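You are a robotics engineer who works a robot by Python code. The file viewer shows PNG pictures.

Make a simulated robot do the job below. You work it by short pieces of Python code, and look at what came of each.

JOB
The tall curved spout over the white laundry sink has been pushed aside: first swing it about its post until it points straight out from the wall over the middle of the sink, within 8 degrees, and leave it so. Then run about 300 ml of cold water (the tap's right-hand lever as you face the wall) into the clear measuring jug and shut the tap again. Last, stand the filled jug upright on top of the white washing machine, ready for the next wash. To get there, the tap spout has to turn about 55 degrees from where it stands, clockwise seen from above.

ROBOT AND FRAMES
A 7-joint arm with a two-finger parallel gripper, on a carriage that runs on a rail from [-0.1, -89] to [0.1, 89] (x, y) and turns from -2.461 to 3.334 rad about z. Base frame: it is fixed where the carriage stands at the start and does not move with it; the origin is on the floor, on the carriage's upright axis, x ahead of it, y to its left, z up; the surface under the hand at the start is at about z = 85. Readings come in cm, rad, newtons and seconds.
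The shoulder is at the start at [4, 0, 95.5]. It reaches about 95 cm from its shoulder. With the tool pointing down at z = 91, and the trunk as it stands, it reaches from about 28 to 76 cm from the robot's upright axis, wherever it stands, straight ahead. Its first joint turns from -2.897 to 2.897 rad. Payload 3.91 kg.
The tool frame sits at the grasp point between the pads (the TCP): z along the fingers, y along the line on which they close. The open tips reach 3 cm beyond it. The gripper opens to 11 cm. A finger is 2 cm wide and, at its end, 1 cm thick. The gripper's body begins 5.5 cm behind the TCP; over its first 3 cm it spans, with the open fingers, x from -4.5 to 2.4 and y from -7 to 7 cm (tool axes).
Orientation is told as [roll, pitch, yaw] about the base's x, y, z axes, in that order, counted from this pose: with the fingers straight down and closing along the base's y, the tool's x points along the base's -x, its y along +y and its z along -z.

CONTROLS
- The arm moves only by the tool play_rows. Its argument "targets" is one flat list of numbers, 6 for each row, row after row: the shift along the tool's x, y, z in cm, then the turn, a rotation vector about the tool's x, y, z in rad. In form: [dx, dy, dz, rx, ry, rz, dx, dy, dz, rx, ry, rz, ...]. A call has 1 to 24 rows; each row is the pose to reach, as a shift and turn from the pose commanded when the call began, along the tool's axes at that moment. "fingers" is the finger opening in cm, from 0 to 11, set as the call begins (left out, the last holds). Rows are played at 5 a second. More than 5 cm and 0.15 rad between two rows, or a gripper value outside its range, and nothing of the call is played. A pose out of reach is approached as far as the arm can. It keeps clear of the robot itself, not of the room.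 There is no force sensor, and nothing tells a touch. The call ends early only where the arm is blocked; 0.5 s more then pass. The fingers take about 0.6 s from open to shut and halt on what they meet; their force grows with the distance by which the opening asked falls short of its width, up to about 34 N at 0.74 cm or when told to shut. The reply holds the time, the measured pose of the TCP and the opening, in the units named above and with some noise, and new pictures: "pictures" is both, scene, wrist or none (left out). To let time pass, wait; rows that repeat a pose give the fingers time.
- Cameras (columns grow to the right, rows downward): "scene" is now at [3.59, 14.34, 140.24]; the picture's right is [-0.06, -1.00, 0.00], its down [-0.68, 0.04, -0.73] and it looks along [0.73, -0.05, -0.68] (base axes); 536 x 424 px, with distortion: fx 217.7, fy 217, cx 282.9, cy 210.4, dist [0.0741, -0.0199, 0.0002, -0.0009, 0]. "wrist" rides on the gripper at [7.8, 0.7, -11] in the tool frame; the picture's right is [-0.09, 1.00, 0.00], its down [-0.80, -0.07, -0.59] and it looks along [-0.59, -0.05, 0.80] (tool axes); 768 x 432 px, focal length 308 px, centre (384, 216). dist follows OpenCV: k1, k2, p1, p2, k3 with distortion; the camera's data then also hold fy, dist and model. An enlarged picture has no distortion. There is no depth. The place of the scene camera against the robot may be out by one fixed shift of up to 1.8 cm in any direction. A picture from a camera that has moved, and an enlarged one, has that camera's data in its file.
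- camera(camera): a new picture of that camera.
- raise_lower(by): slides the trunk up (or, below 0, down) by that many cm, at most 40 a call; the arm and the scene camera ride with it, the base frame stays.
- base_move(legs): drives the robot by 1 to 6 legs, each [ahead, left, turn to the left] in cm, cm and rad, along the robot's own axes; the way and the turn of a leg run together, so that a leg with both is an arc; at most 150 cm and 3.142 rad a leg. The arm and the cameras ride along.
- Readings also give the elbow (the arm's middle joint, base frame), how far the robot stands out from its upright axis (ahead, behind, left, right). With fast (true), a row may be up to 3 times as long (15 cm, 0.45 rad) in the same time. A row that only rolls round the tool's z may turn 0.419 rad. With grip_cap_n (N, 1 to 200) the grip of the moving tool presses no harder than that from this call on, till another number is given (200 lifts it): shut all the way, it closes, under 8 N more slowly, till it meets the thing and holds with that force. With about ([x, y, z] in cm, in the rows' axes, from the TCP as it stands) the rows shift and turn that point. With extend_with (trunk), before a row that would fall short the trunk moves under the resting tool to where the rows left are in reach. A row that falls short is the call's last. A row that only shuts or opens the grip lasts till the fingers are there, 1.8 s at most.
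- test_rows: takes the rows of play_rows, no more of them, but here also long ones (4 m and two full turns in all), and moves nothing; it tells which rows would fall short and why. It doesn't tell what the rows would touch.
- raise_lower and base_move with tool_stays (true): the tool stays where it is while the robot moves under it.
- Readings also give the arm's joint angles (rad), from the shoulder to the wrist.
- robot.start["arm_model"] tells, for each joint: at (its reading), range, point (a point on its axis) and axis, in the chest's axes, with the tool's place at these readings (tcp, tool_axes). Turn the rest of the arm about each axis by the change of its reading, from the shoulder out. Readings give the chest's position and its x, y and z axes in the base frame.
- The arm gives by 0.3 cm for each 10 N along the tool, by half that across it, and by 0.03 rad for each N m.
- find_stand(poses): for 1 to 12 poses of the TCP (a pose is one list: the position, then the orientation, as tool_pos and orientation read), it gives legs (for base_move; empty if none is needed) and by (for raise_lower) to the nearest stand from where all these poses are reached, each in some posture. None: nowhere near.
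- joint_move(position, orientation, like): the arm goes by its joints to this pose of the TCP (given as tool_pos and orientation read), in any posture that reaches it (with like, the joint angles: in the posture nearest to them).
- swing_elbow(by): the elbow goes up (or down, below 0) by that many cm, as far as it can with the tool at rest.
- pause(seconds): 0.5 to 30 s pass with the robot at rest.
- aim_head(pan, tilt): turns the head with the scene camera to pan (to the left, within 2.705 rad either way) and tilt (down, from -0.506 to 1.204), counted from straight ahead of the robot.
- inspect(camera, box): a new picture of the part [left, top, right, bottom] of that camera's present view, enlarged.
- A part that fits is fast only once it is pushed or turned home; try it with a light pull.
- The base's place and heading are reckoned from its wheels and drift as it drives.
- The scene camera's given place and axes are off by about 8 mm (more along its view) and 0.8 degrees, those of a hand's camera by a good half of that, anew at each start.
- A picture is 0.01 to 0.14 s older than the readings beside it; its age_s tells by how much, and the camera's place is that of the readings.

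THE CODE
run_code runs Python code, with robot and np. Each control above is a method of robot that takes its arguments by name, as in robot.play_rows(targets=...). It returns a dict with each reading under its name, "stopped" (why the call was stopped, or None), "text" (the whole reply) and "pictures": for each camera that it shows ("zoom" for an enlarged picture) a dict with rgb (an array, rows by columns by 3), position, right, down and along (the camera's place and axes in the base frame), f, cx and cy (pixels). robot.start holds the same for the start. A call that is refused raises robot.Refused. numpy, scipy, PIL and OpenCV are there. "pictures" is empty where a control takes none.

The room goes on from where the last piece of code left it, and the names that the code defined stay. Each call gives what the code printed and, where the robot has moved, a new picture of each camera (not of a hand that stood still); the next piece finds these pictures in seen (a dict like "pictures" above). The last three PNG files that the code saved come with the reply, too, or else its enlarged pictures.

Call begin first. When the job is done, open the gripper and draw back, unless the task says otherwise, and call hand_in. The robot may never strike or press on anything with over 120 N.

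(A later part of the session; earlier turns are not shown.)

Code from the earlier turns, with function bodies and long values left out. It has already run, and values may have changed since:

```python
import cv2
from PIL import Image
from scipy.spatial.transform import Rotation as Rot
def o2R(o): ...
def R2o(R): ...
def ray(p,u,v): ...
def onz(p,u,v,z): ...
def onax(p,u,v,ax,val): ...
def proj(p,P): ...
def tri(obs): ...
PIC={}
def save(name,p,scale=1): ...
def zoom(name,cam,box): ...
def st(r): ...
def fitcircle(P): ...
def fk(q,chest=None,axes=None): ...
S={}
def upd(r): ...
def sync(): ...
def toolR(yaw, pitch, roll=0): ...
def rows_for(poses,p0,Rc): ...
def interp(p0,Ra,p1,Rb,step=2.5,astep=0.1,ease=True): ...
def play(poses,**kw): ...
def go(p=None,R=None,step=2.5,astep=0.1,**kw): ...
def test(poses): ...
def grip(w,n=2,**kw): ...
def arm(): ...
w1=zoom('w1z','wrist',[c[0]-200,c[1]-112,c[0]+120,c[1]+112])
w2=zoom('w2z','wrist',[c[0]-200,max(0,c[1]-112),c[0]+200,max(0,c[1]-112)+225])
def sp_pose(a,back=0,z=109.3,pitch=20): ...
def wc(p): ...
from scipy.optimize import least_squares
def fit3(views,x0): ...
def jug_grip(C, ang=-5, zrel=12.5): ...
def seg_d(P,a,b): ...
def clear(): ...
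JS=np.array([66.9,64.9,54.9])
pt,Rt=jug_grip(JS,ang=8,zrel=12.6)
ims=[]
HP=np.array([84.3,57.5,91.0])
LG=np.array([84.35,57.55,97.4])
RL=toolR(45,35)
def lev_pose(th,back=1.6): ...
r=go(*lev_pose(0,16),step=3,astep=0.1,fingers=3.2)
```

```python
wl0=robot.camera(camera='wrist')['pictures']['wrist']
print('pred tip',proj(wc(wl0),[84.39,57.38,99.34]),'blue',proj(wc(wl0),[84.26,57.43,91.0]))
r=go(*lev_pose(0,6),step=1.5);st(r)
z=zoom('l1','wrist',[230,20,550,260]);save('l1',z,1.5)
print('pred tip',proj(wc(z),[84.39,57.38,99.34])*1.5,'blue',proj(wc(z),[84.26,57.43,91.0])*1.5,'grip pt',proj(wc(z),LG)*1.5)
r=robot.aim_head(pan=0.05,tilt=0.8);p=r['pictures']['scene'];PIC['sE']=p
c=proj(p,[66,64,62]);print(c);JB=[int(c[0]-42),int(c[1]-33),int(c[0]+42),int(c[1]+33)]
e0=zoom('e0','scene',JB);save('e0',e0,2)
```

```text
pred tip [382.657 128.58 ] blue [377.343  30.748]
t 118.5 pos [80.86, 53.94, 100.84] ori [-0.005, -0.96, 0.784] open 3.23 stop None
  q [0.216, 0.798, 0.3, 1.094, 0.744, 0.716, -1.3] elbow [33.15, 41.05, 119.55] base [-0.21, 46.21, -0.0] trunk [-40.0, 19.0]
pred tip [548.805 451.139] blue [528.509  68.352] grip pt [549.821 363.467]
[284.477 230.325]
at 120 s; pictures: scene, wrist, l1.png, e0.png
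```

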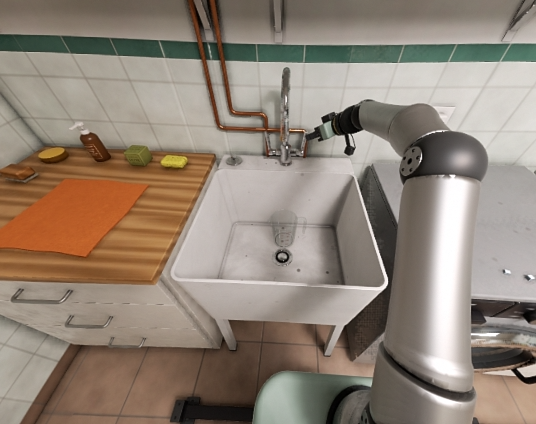

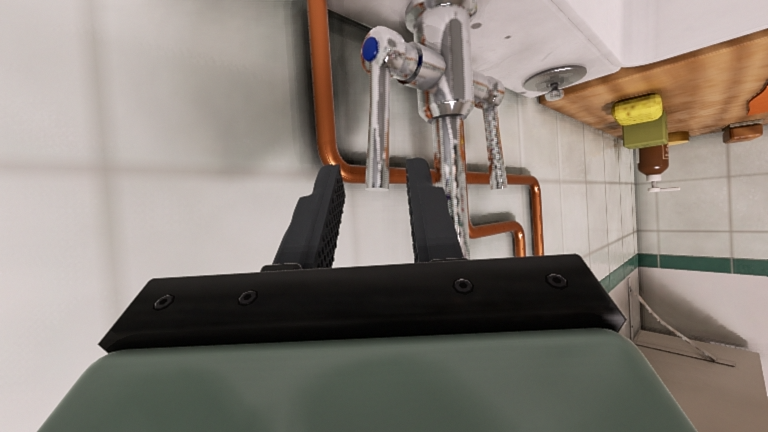

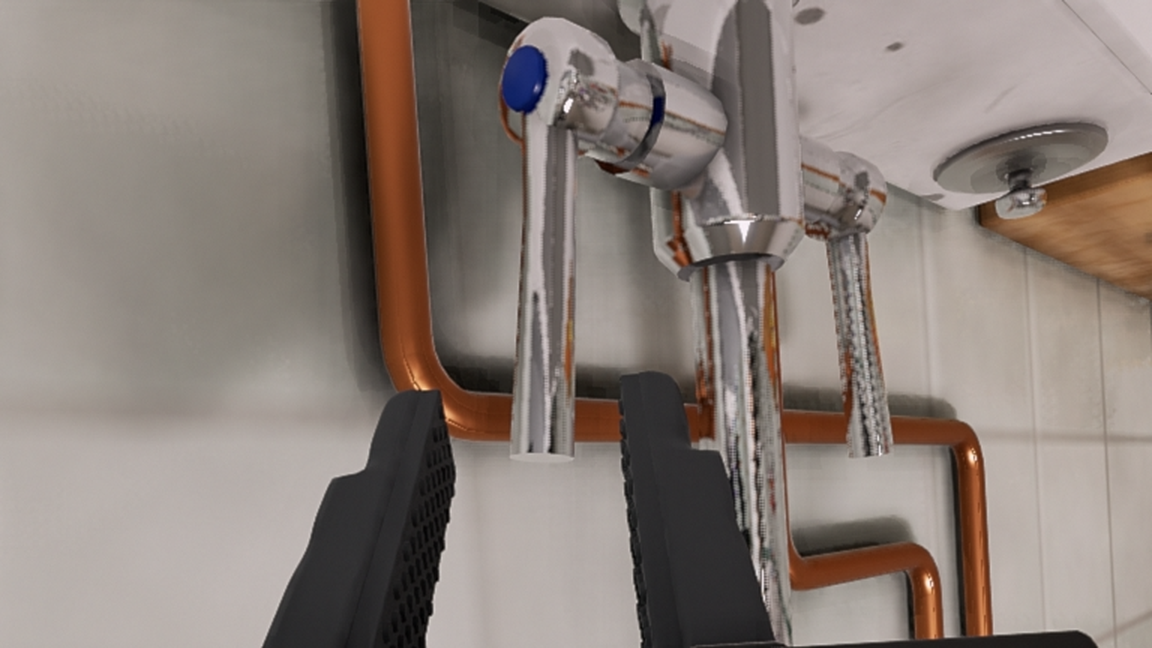

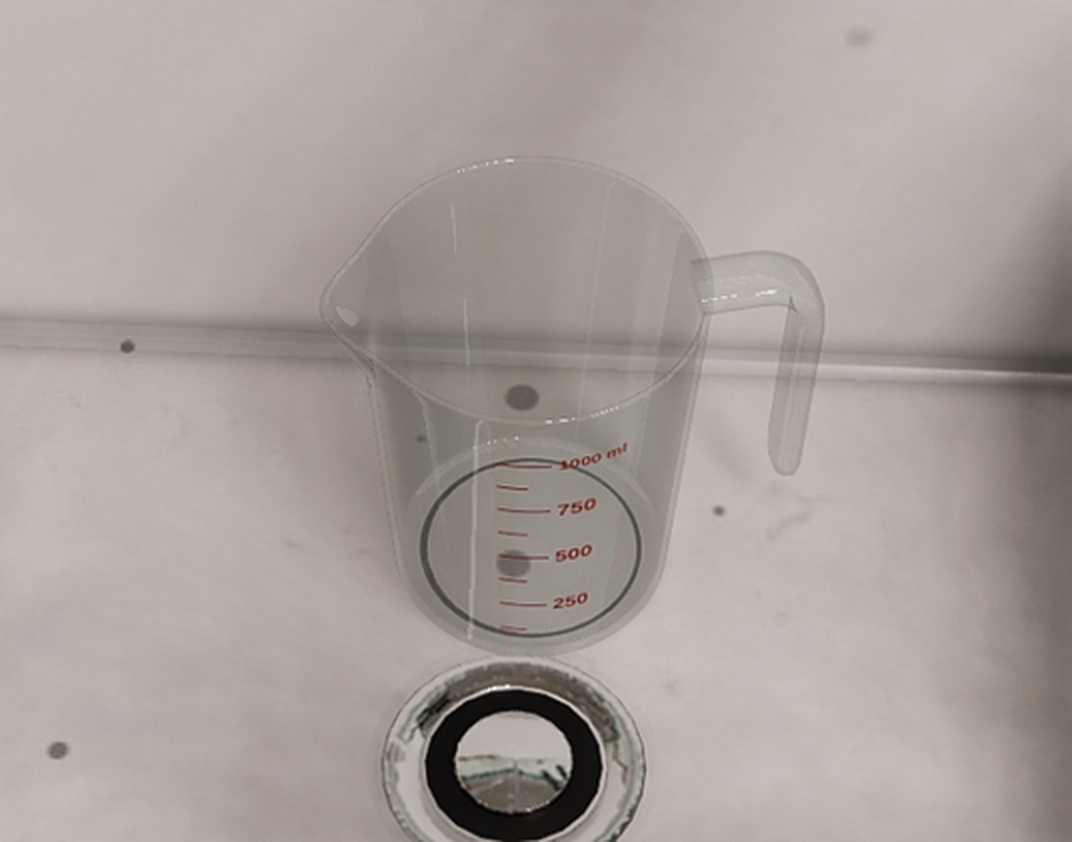

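```python
d=np.array([0.04,-0.86,7.11]);d/=np.linalg.norm(d)
zt=toolR(45,35)[:,2];yt=np.cross(d,zt);yt/=np.linalg.norm(yt)
if yt@toolR(45,35)[:,1]<0: yt=-yt
RL=np.c_[np.cross(yt,zt),yt,zt];print(RL,Rot.from_matrix(toolR(45,35).T@RL).as_rotvec())
LG=np.array([84.37,57.58,97.4])
r=go(*lev_pose(0,5),step=1);
r=go(*lev_pose(0),step=0.8);st(r)
z=zoom('l2','wrist',[230,20,550,260]);save('l2',z,1.5)
p=PIC['sE'];c=proj(p,[83,59,96]);LB=[int(c[0]-42),int(c[1]-33),int(c[0]+42),int(c[1]+33)]
z=zoom('l3','scene',LB);save('l3',z,2)
```

```text
[[-0.484 -0.656  0.579]
 [-0.321  0.749  0.579]
 [-0.814  0.094 -0.574]] [0.    0.    0.115]
t 122.3 pos [83.28, 56.55, 98.22] ori [0.156, -0.948, 0.593] open 3.23 stop None
  q [0.143, 0.894, 0.262, 0.977, 0.735, 0.71, -1.154] elbow [35.65, 43.0, 116.51] base [-0.21, 46.21, -0.0] trunk [-40.0, 19.0]
at 122 s; pictures: scene, wrist, l2.png, l3.png
```

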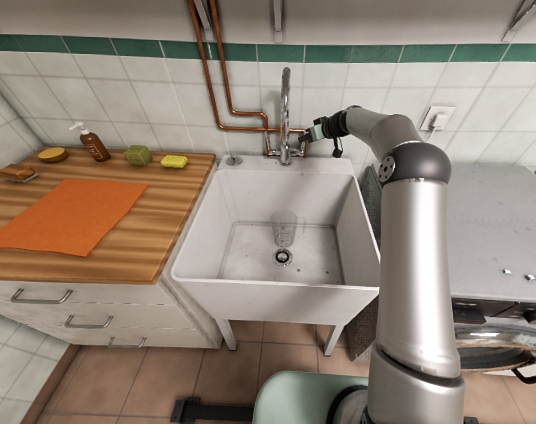

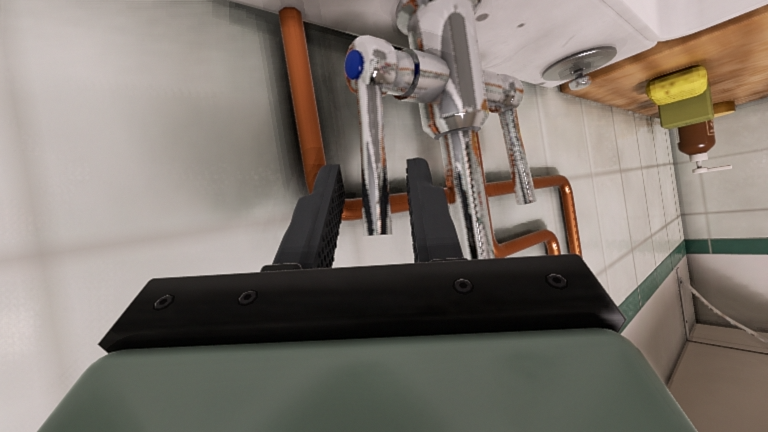

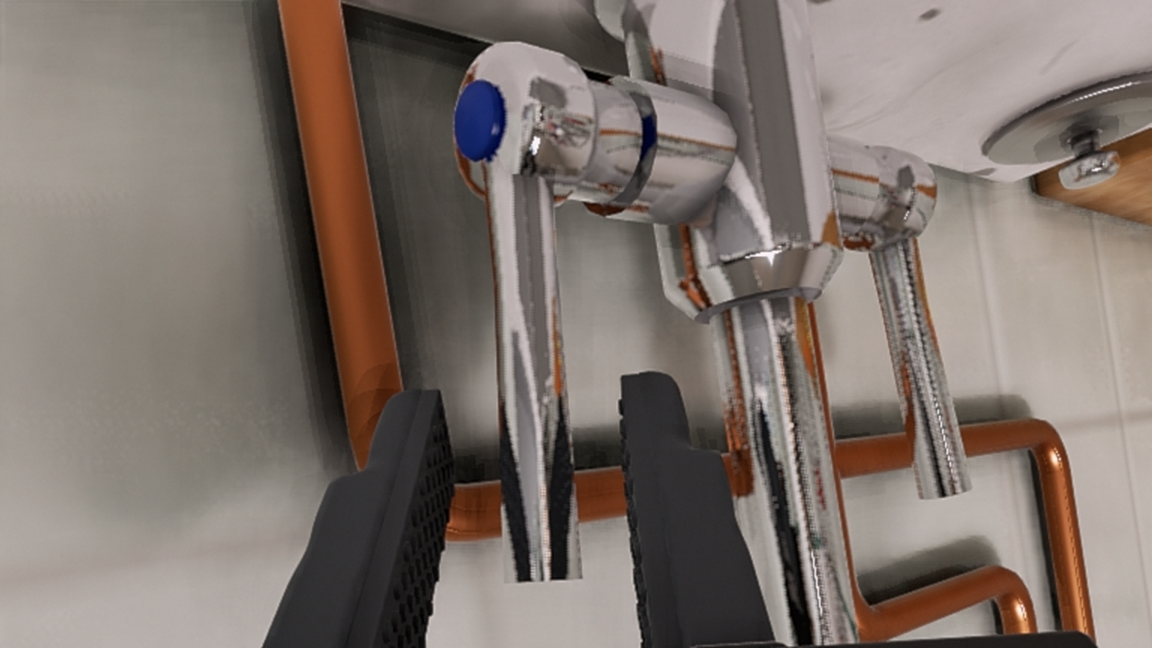

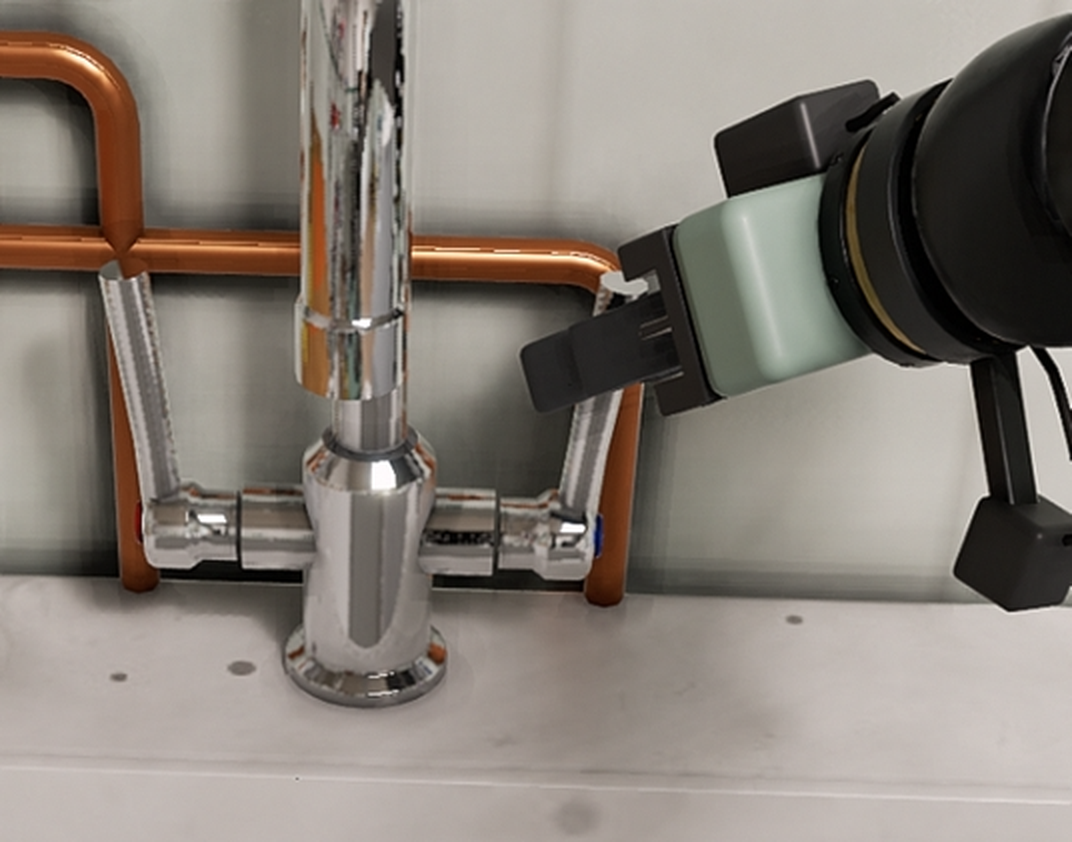

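```python
r=grip(0,n=6,grip_cap_n=18);st(r)
wl_closed=robot.camera(camera='wrist')['pictures']['wrist']
def lev(ths): return play([lev_pose(t) for t in ths])
try:
    r=lev([2,5,8,10.5,12]);st(r)
    a=robot.inspect(camera='scene',box=[225,110,345,280]);print(a.get('t'))
    b=robot.camera(camera='wrist')
finally:
    r=lev([9,5,2,0,-1]);st(r)
save('t1',a['pictures']['zoom'],2)
Image.fromarray(np.vstack([wl_closed['rgb'][:280],b['pictures']['wrist']['rgb'][:280]])).save('t1w.png')
e1=zoom('e1','scene',JB);save('e1',e1,2)
```

```text
t 124.4 pos [83.27, 56.57, 98.22] ori [0.154, -0.951, 0.594] open 1.32 stop None
  q [0.143, 0.894, 0.262, 0.979, 0.735, 0.71, -1.154] elbow [35.65, 43.0, 116.51] base [-0.21, 46.21, -0.0] trunk [-40.0, 19.0]
t 125.7 pos [82.05, 56.49, 97.92] ori [-0.078, -1.116, 0.792] open 1.32 stop None
  q [0.323, 0.86, 0.543, 1.225, 0.913, 0.436, -1.59] elbow [34.07, 38.24, 117.7] base [-0.21, 46.21, -0.0] trunk [-40.0, 19.0]
None
t 127.6 pos [83.25, 56.54, 98.38] ori [0.16, -0.937, 0.591] open 1.33 stop None
  q [0.136, 0.901, 0.253, 0.958, 0.721, 0.728, -1.134] elbow [36.09, 42.74, 116.14] base [-0.21, 46.21, -0.0] trunk [-40.0, 19.0]
at 129 s; pictures: scene, wrist, t1.png, t1w.png, e1.png
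```

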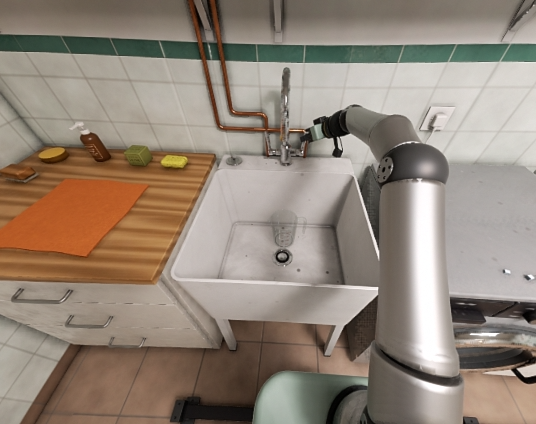

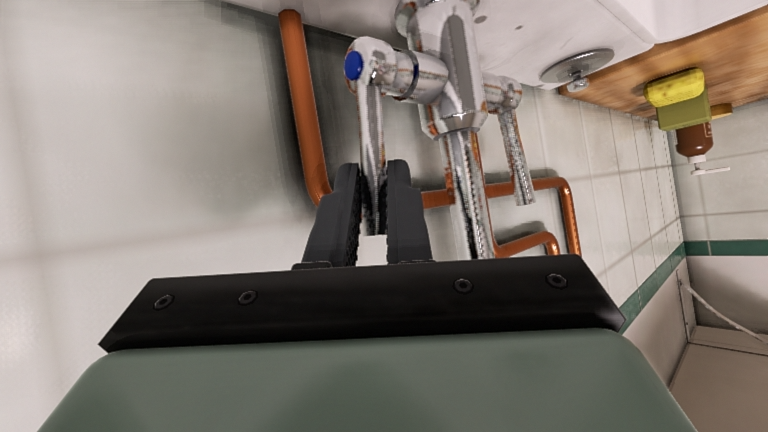

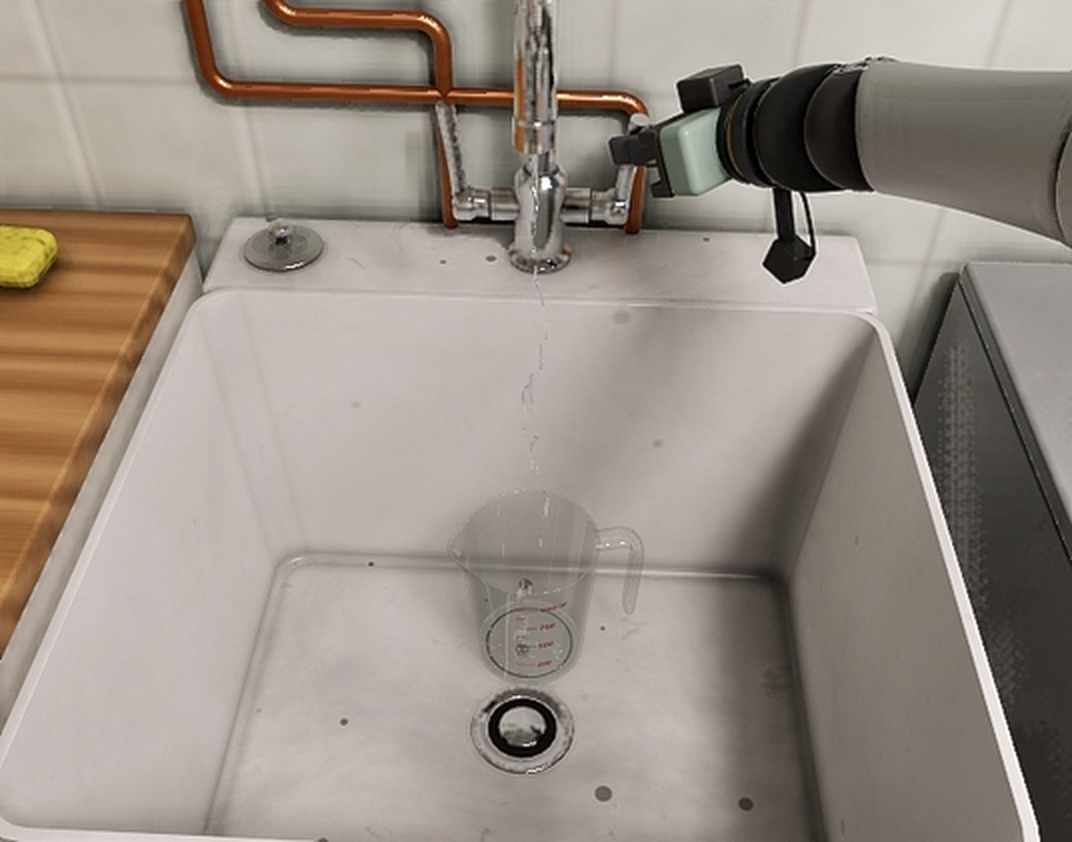

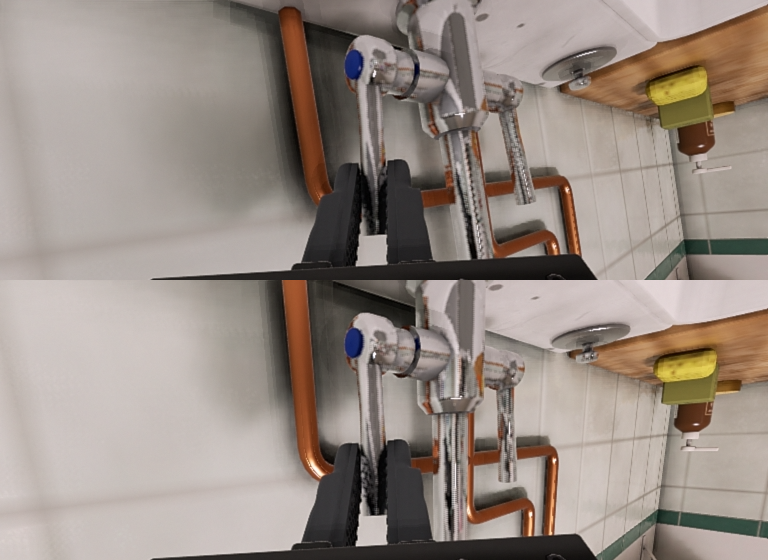

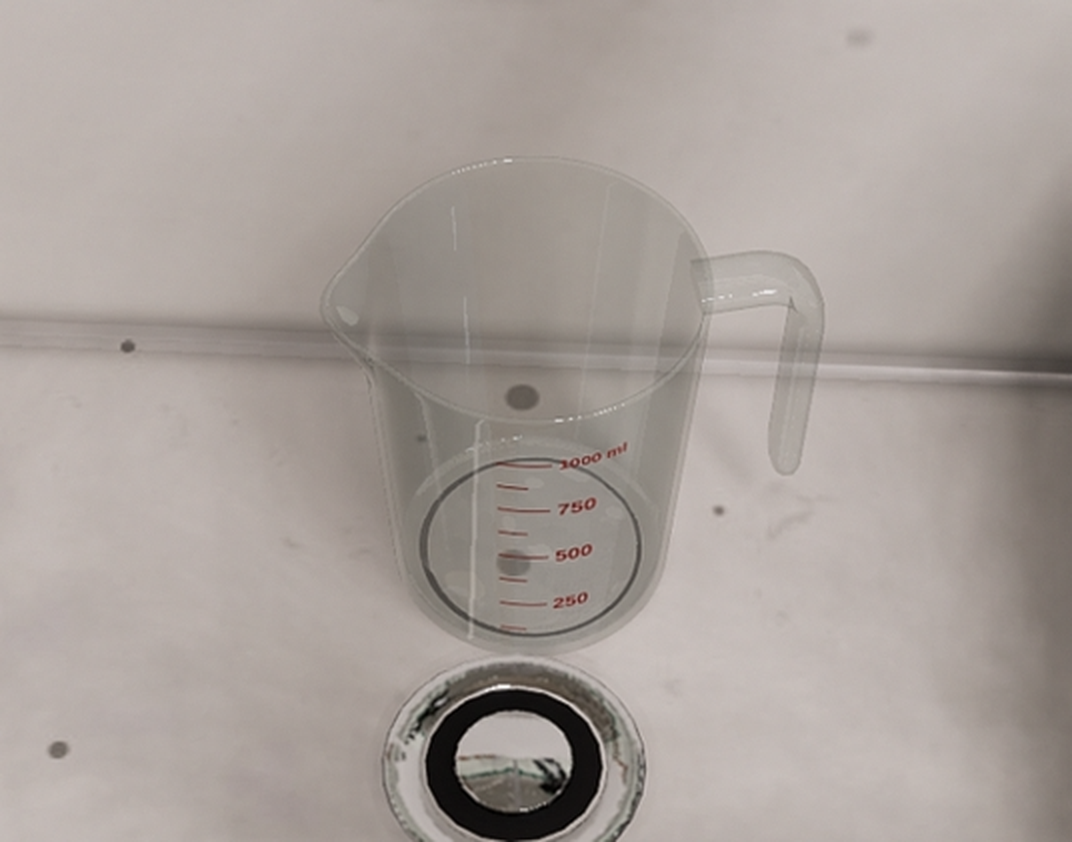

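```python
c=proj(PIC['sE'],[65,64.9,58]);JB2=[int(c[0]-21),int(c[1]-18),int(c[0]+21),int(c[1]+15)]
def diffim(a,b,k=8):
    A=cv2.GaussianBlur(a['rgb'].astype(np.float32),(0,0),1.0);B=cv2.GaussianBlur(b['rgb'].astype(np.float32),(0,0),1.0)
    B*=A.mean((0,1))/B.mean((0,1))
    return np.clip(128+k*(B-A),0,255).astype(np.uint8)
def show(name,a,b,k=8):
    D=diffim(a,b,k)[150:345,170:360];I=b['rgb'][150:345,170:360].astype(np.float32)
    I=np.clip((I-I.mean())*3+128,0,255).astype(np.uint8)
    Image.fromarray(np.hstack([I,D])).resize((1520,780),Image.BICUBIC).save(name+'.png')
show('df1',e0,e1)
```

```text
at 129 s; pictures: df1.png
```

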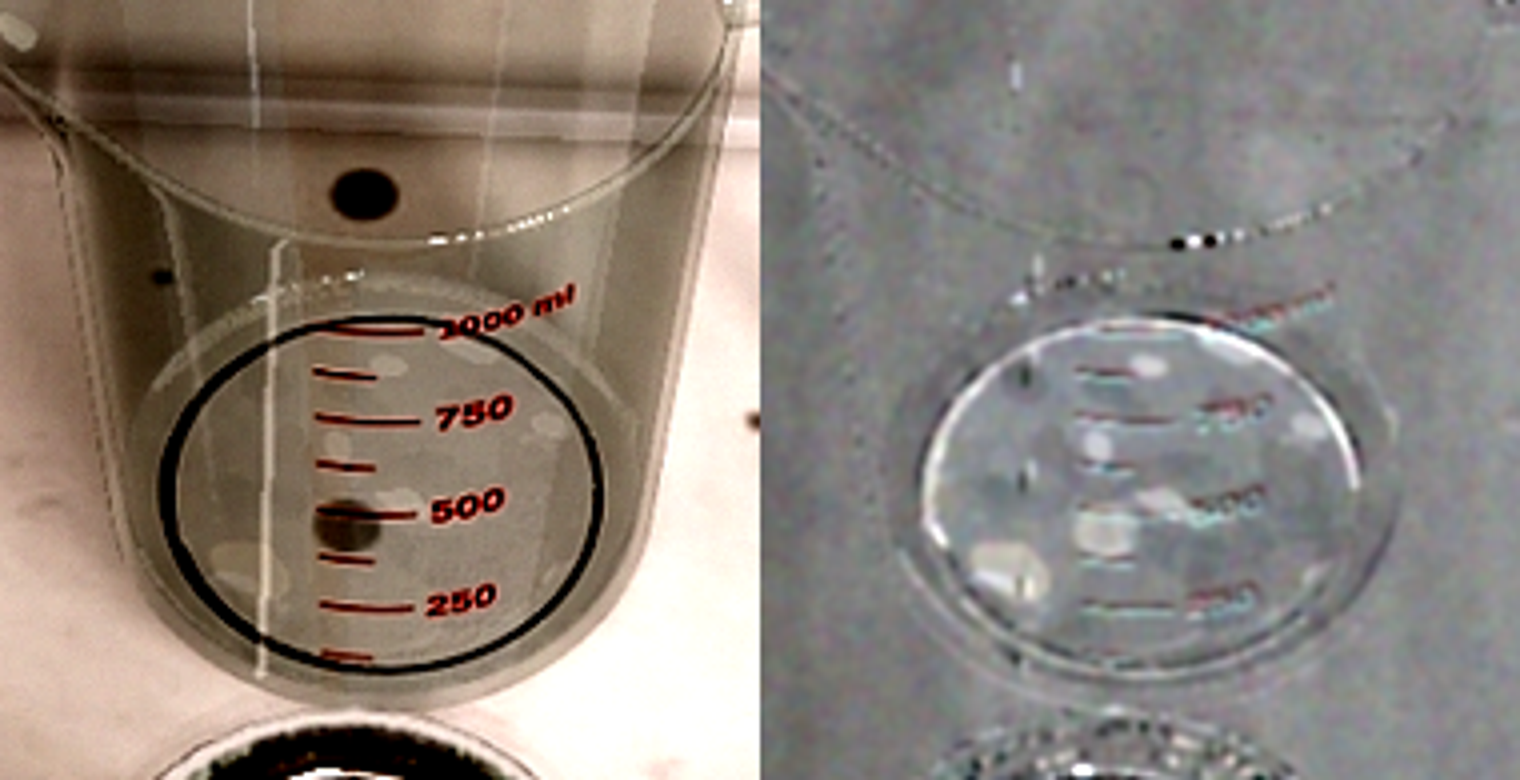

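```python
def dose(th,hold):
    up=list(np.linspace(0,th,6)[1:]);dn=list(np.linspace(th,-1,6)[1:])
    seq=up+[th]*int(round(hold*5))+dn
    t0=S['r']['t']
    try:
        r=lev(seq)
    except Exception as e:
        print('trouble',e);r=lev([th/2,0,-1])
    print('dose',th,hold,'took',r['t']-t0);st(r)
    upd(robot.pause(seconds=2.5))
dose(18,2.8)
e2=zoom('e2','scene',JB);save('e2',e2,2);show('df2',e0,e2)
```

```text
dose 18 2.8 took 7.200000000000017
t 134.8 pos [83.24, 56.52, 98.39] ori [0.161, -0.933, 0.592] open 1.32 stop None
  q [0.133, 0.901, 0.244, 0.953, 0.719, 0.737, -1.126] elbow [35.88, 42.97, 115.79] base [-0.21, 46.21, -0.0] trunk [-40.0, 19.0]
at 137 s; pictures: scene, wrist, e2.png, df2.png
```

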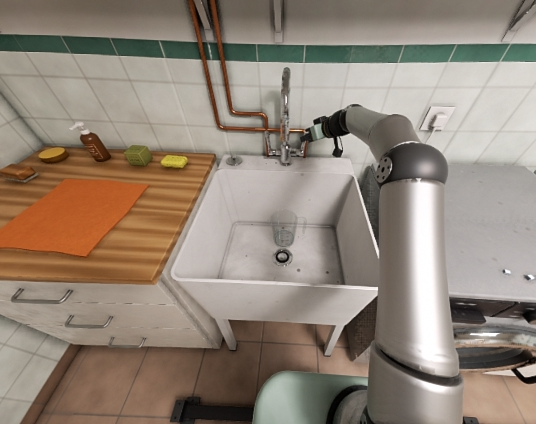

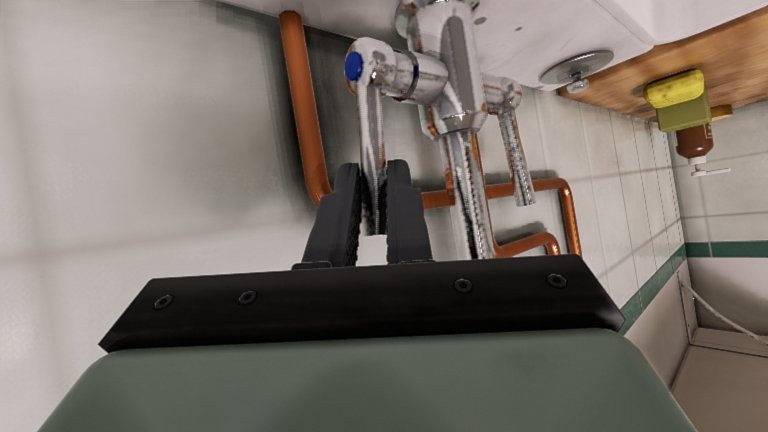

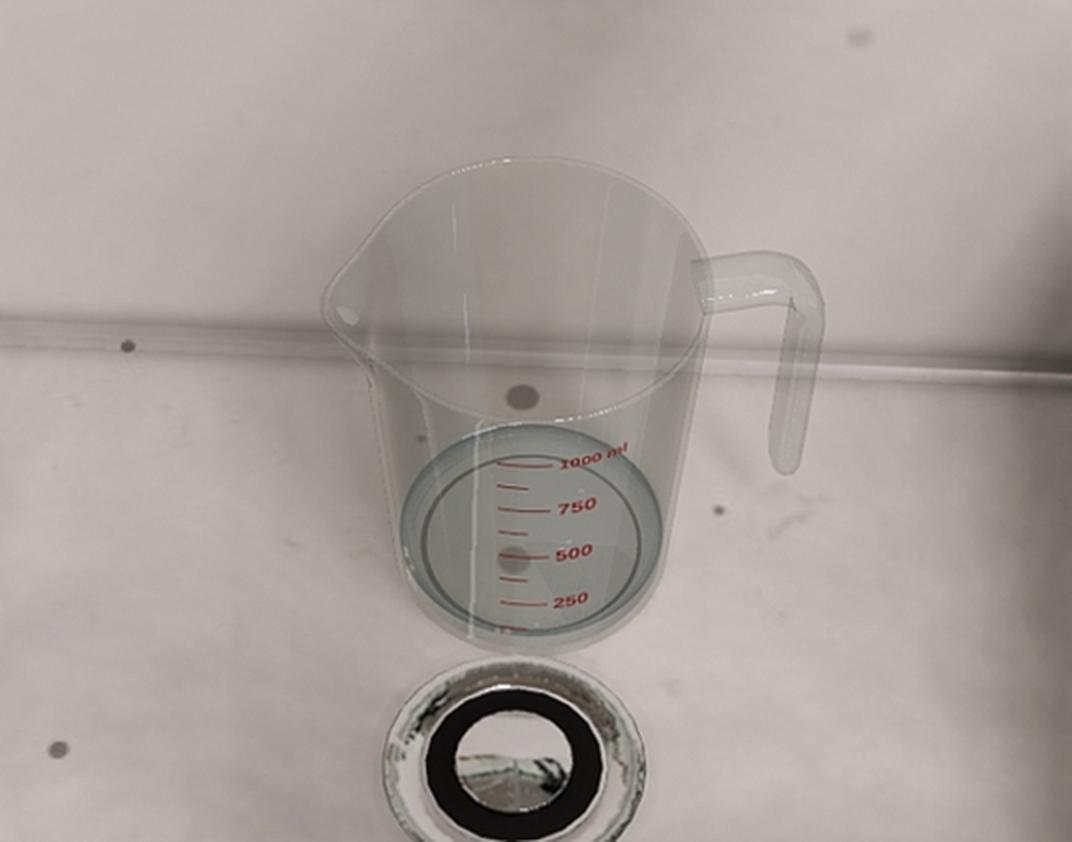

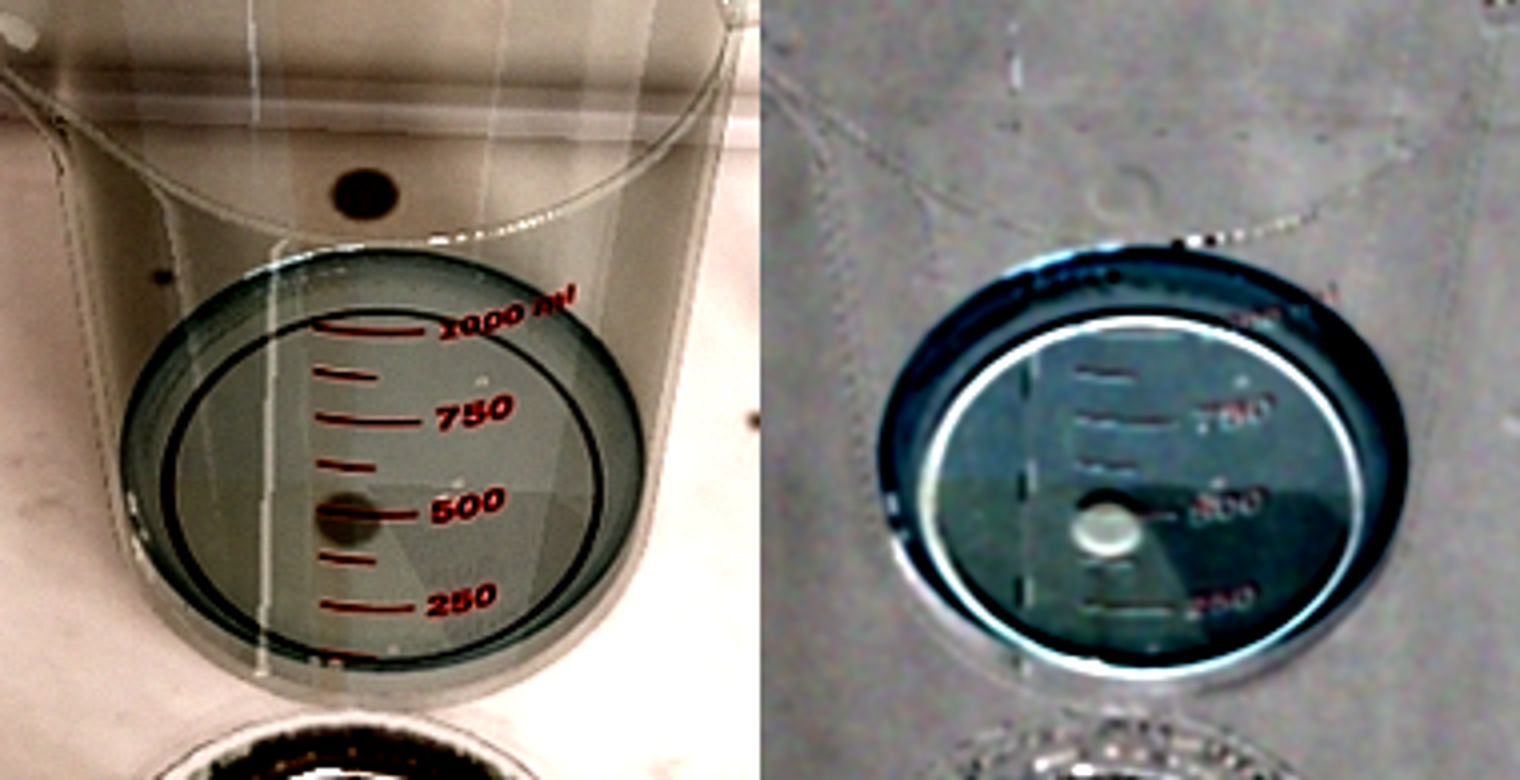

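```python
def dose2(th,hold):
    up=list(np.linspace(0,th,6)[1:]);dn=list(np.linspace(th,-1,6)[1:])
    try:
        r=lev(up);t1=r['t']
        if hold>=0.5: r=upd(robot.pause(seconds=hold))
    finally:
        r=lev(dn)
    print('dose',th,hold,'from open to shut',r['t']-t1);st(r)
    upd(robot.pause(seconds=2.5))
dose2(18,5.0)
e3=zoom('e3','scene',JB);save('e3',e3,2);show('df3',e0,e3,5)
```

```text
dose 18 5.0 from open to shut 6.700000000000017
t 145.4 pos [83.25, 56.42, 98.45] ori [0.156, -0.934, 0.599] open 1.31 stop None
  q [0.119, 0.897, 0.215, 0.956, 0.752, 0.744, -1.147] elbow [36.28, 43.06, 116.3] base [-0.21, 46.21, -0.0] trunk [-40.0, 19.0]
at 148 s; pictures: scene, wrist, e3.png, df3.png
```

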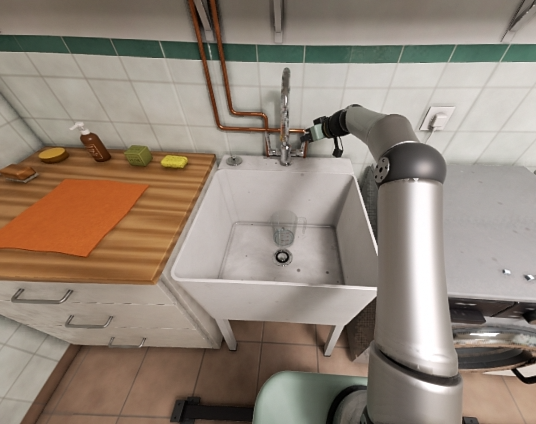

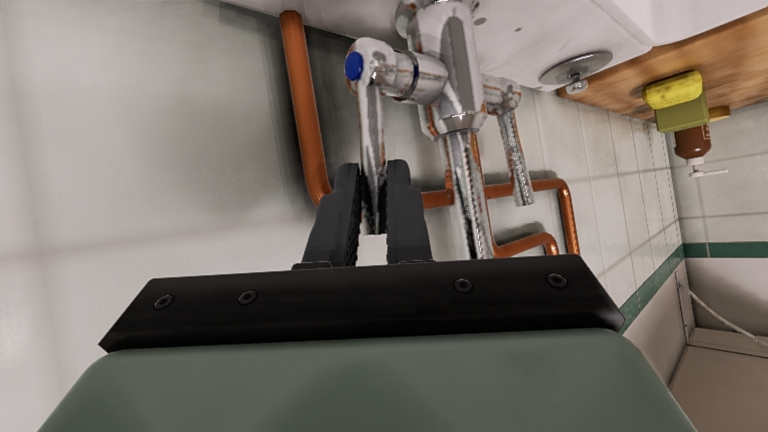

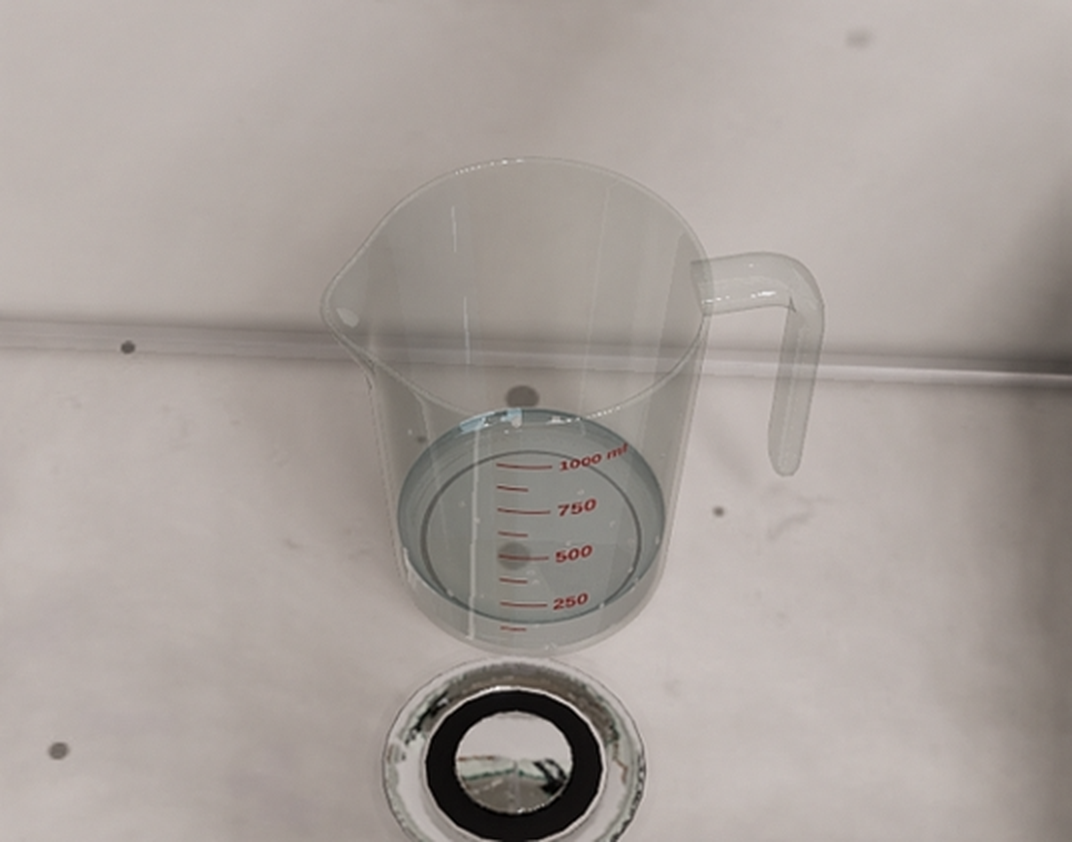

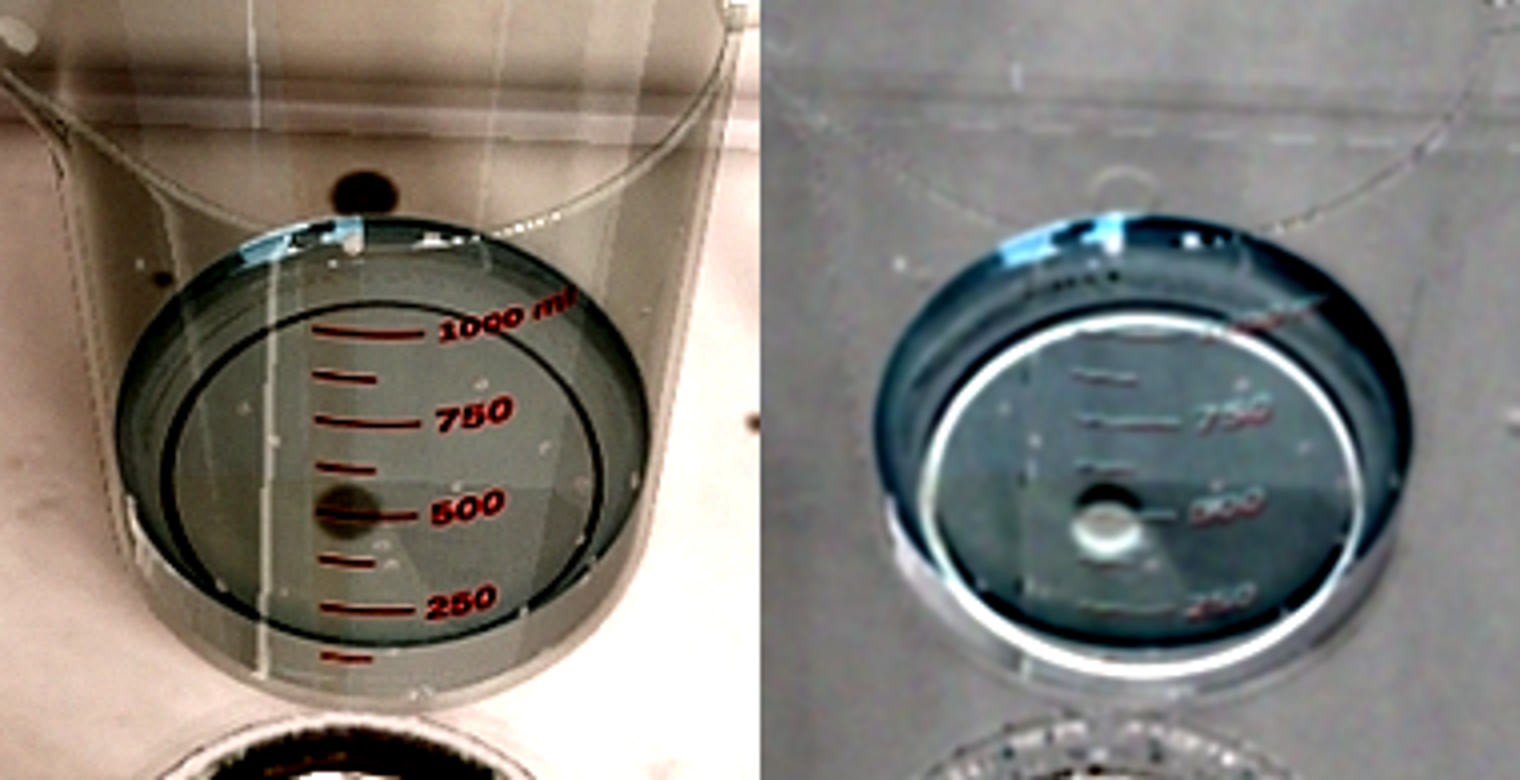

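```python
def px(u,v): return (170+(u+0.5)/4-0.5,150+(v+0.5)/4-0.5)
foot=[px(*q) for q in [(168,497),(388,319),(598,497),(382,667),(230,371),(535,371),(232,619),(535,617)]]
cF,rF,e=fitcircle([onz(e0,u,v,54.9) for u,v in foot]);print(cF,rF,e)
rim=[(530,157),(540,422),(708,280),(440,180),(640,190),(640,396),(440,400)]
def fit_axis(p,pts,c=None):
    c=cF if c is None else c
    def res(x):
        return [np.linalg.norm(onz(p,u,v,x[0])[:2]-c)-x[1] for u,v in pts]
    r=least_squares(res,[58,5]);return r.x-[54.9,0],np.round(r.fun,2)
print('rim',fit_axis(e0,[(u/2,v/2) for u,v in rim]))
print('w2',fit_axis(e2,[px(*q) for q in [(385,246),(385,672),(120,460),(647,460)]]))
print('w3',fit_axis(e3,[px(*q) for q in [(385,213),(385,647),(115,432),(651,432)]]))
print('outer base front',onz(e0,*px(385,710),55.2)[:2]-cF)
for n,v in [(125,658),(250,609),(375,561),(500,515),(750,422),(1000,331)]:
    u,vv=px(372,v)
    from scipy.optimize import brentq
    z=brentq(lambda z:np.linalg.norm(onz(e0,u,vv,54.9+z)[:2]-cF)*np.sign(cF[0]-onz(e0,u,vv,54.9+z)[0])-(5.07+0.06*z),-3,20)
    print(n,round(z,2))
```

```text
[66.056 64.383] 4.039824921713807 [-0.003  0.005  0.008 -0.021 -0.008 -0.004  0.022  0.002]
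rim (array([14.601,  5.937]), array([ 0.12,  0.01,  0.05, -0.06, -0.09,  0.07, -0.08]))
w2 (array([1.134, 4.92 ]), array([ 0.  ,  0.  ,  0.  , -0.01]))
w3 (array([2.088, 4.989]), array([ 0.02,  0.02, -0.01, -0.03]))
outer base front [-5.154 -0.268]
125 1.96
250 3.6
375 5.17
500 6.64
750 9.5
1000 12.18
at 148 s; pictures: none, as the robot has not moved
```

```python
dose2(18,8.5)
e4=zoom('e4','scene',JB);save('e4',e4,2);show('df4',e0,e4,5)
```

```text
dose 18 8.5 from open to shut 10.200000000000017
t 159.4 pos [83.22, 56.34, 98.39] ori [0.16, -0.933, 0.594] open 1.29 stop None
  q [0.11, 0.897, 0.194, 0.955, 0.771, 0.752, -1.152] elbow [35.76, 43.54, 116.34] base [-0.21, 46.21, -0.0] trunk [-40.0, 19.0]
at 162 s; pictures: scene, wrist, e4.png, df4.png
```

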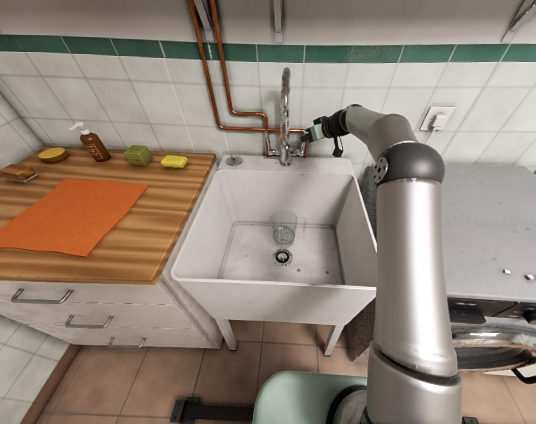

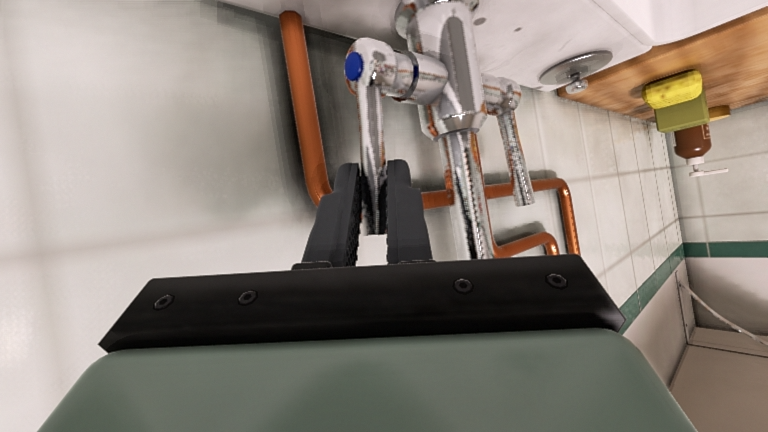

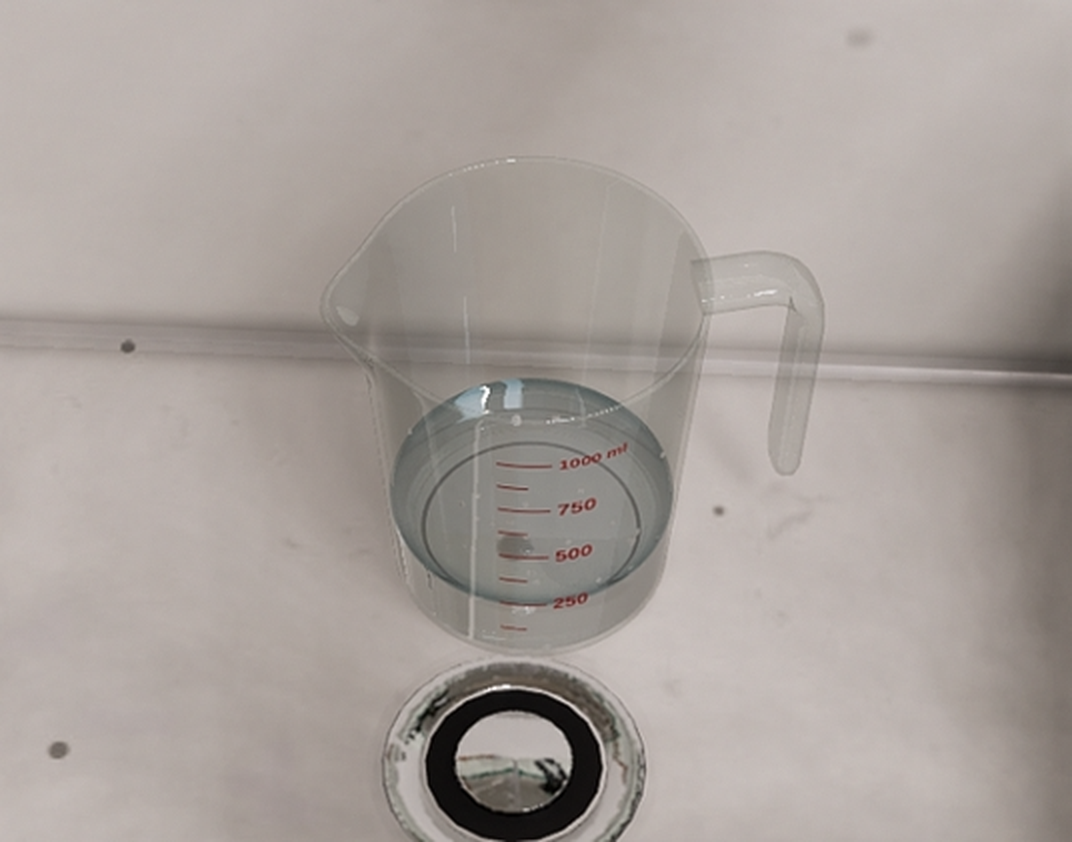

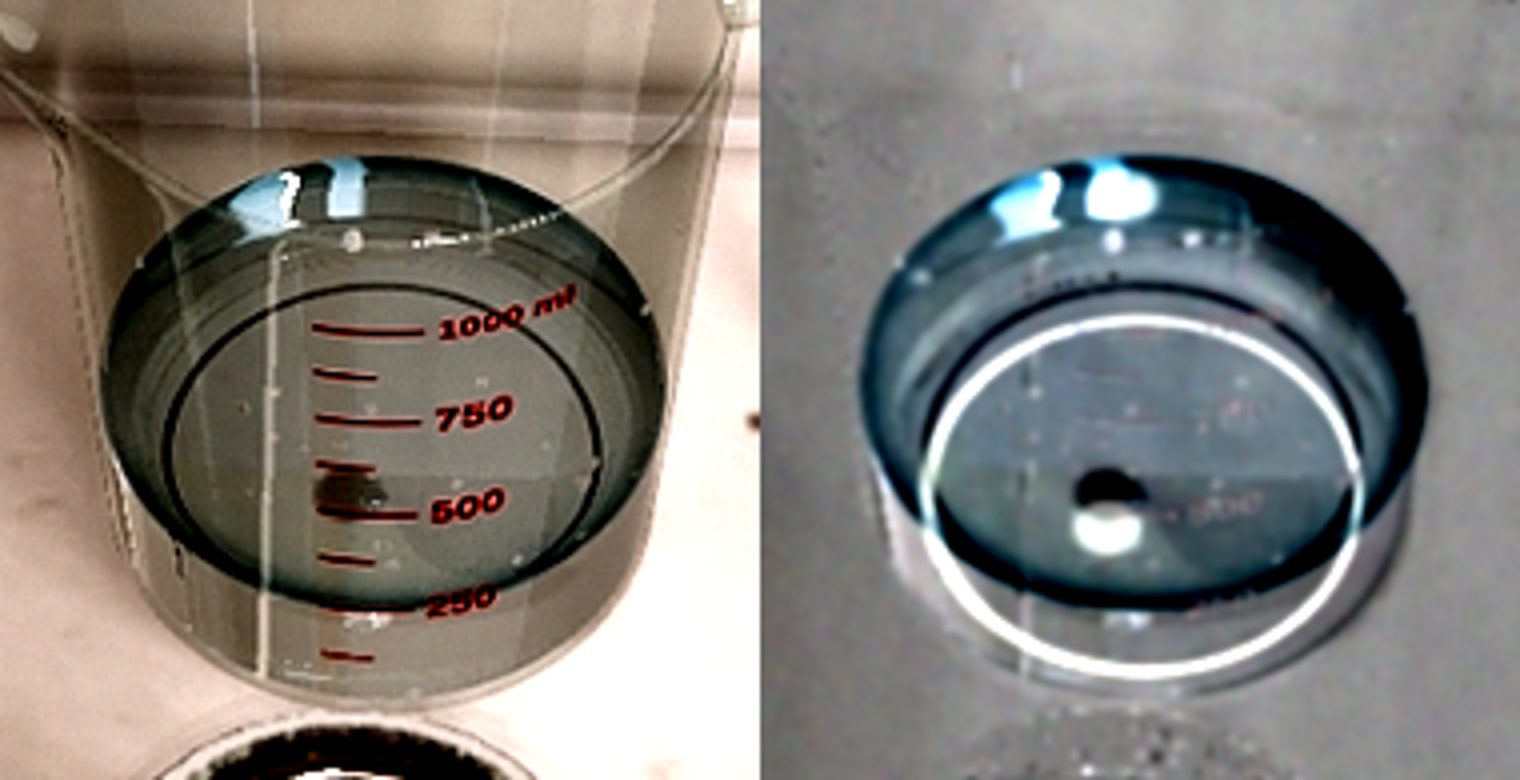

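```python
print('w4',fit_axis(e4,[px(*q) for q in [(385,154),(385,611),(101,385),(667,385)]]))
print(np.interp(3.55,[0.32,1.96,3.6,5.17],[0,125,250,375]))
```

```text
w4 (array([3.52 , 5.227]), array([ 0.03,  0.04, -0.04, -0.03]))
246.1890243902439
at 162 s; pictures: none, as the robot has not moved
```

```python
dose2(18,3.7)
e5=zoom('e5','scene',JB);save('e5',e5,2);show('df5',e0,e5,5)
```

```text
dose 18 3.7 from open to shut 5.300000000000011
t 168.5 pos [83.15, 56.6, 98.24] ori [0.161, -0.933, 0.598] open 1.32 stop None
  q [0.108, 0.899, 0.188, 0.949, 0.775, 0.761, -1.15] elbow [35.76, 43.81, 116.29] base [-0.21, 46.21, -0.0] trunk [-40.0, 19.0]
at 171 s; pictures: scene, wrist, e5.png, df5.png
```

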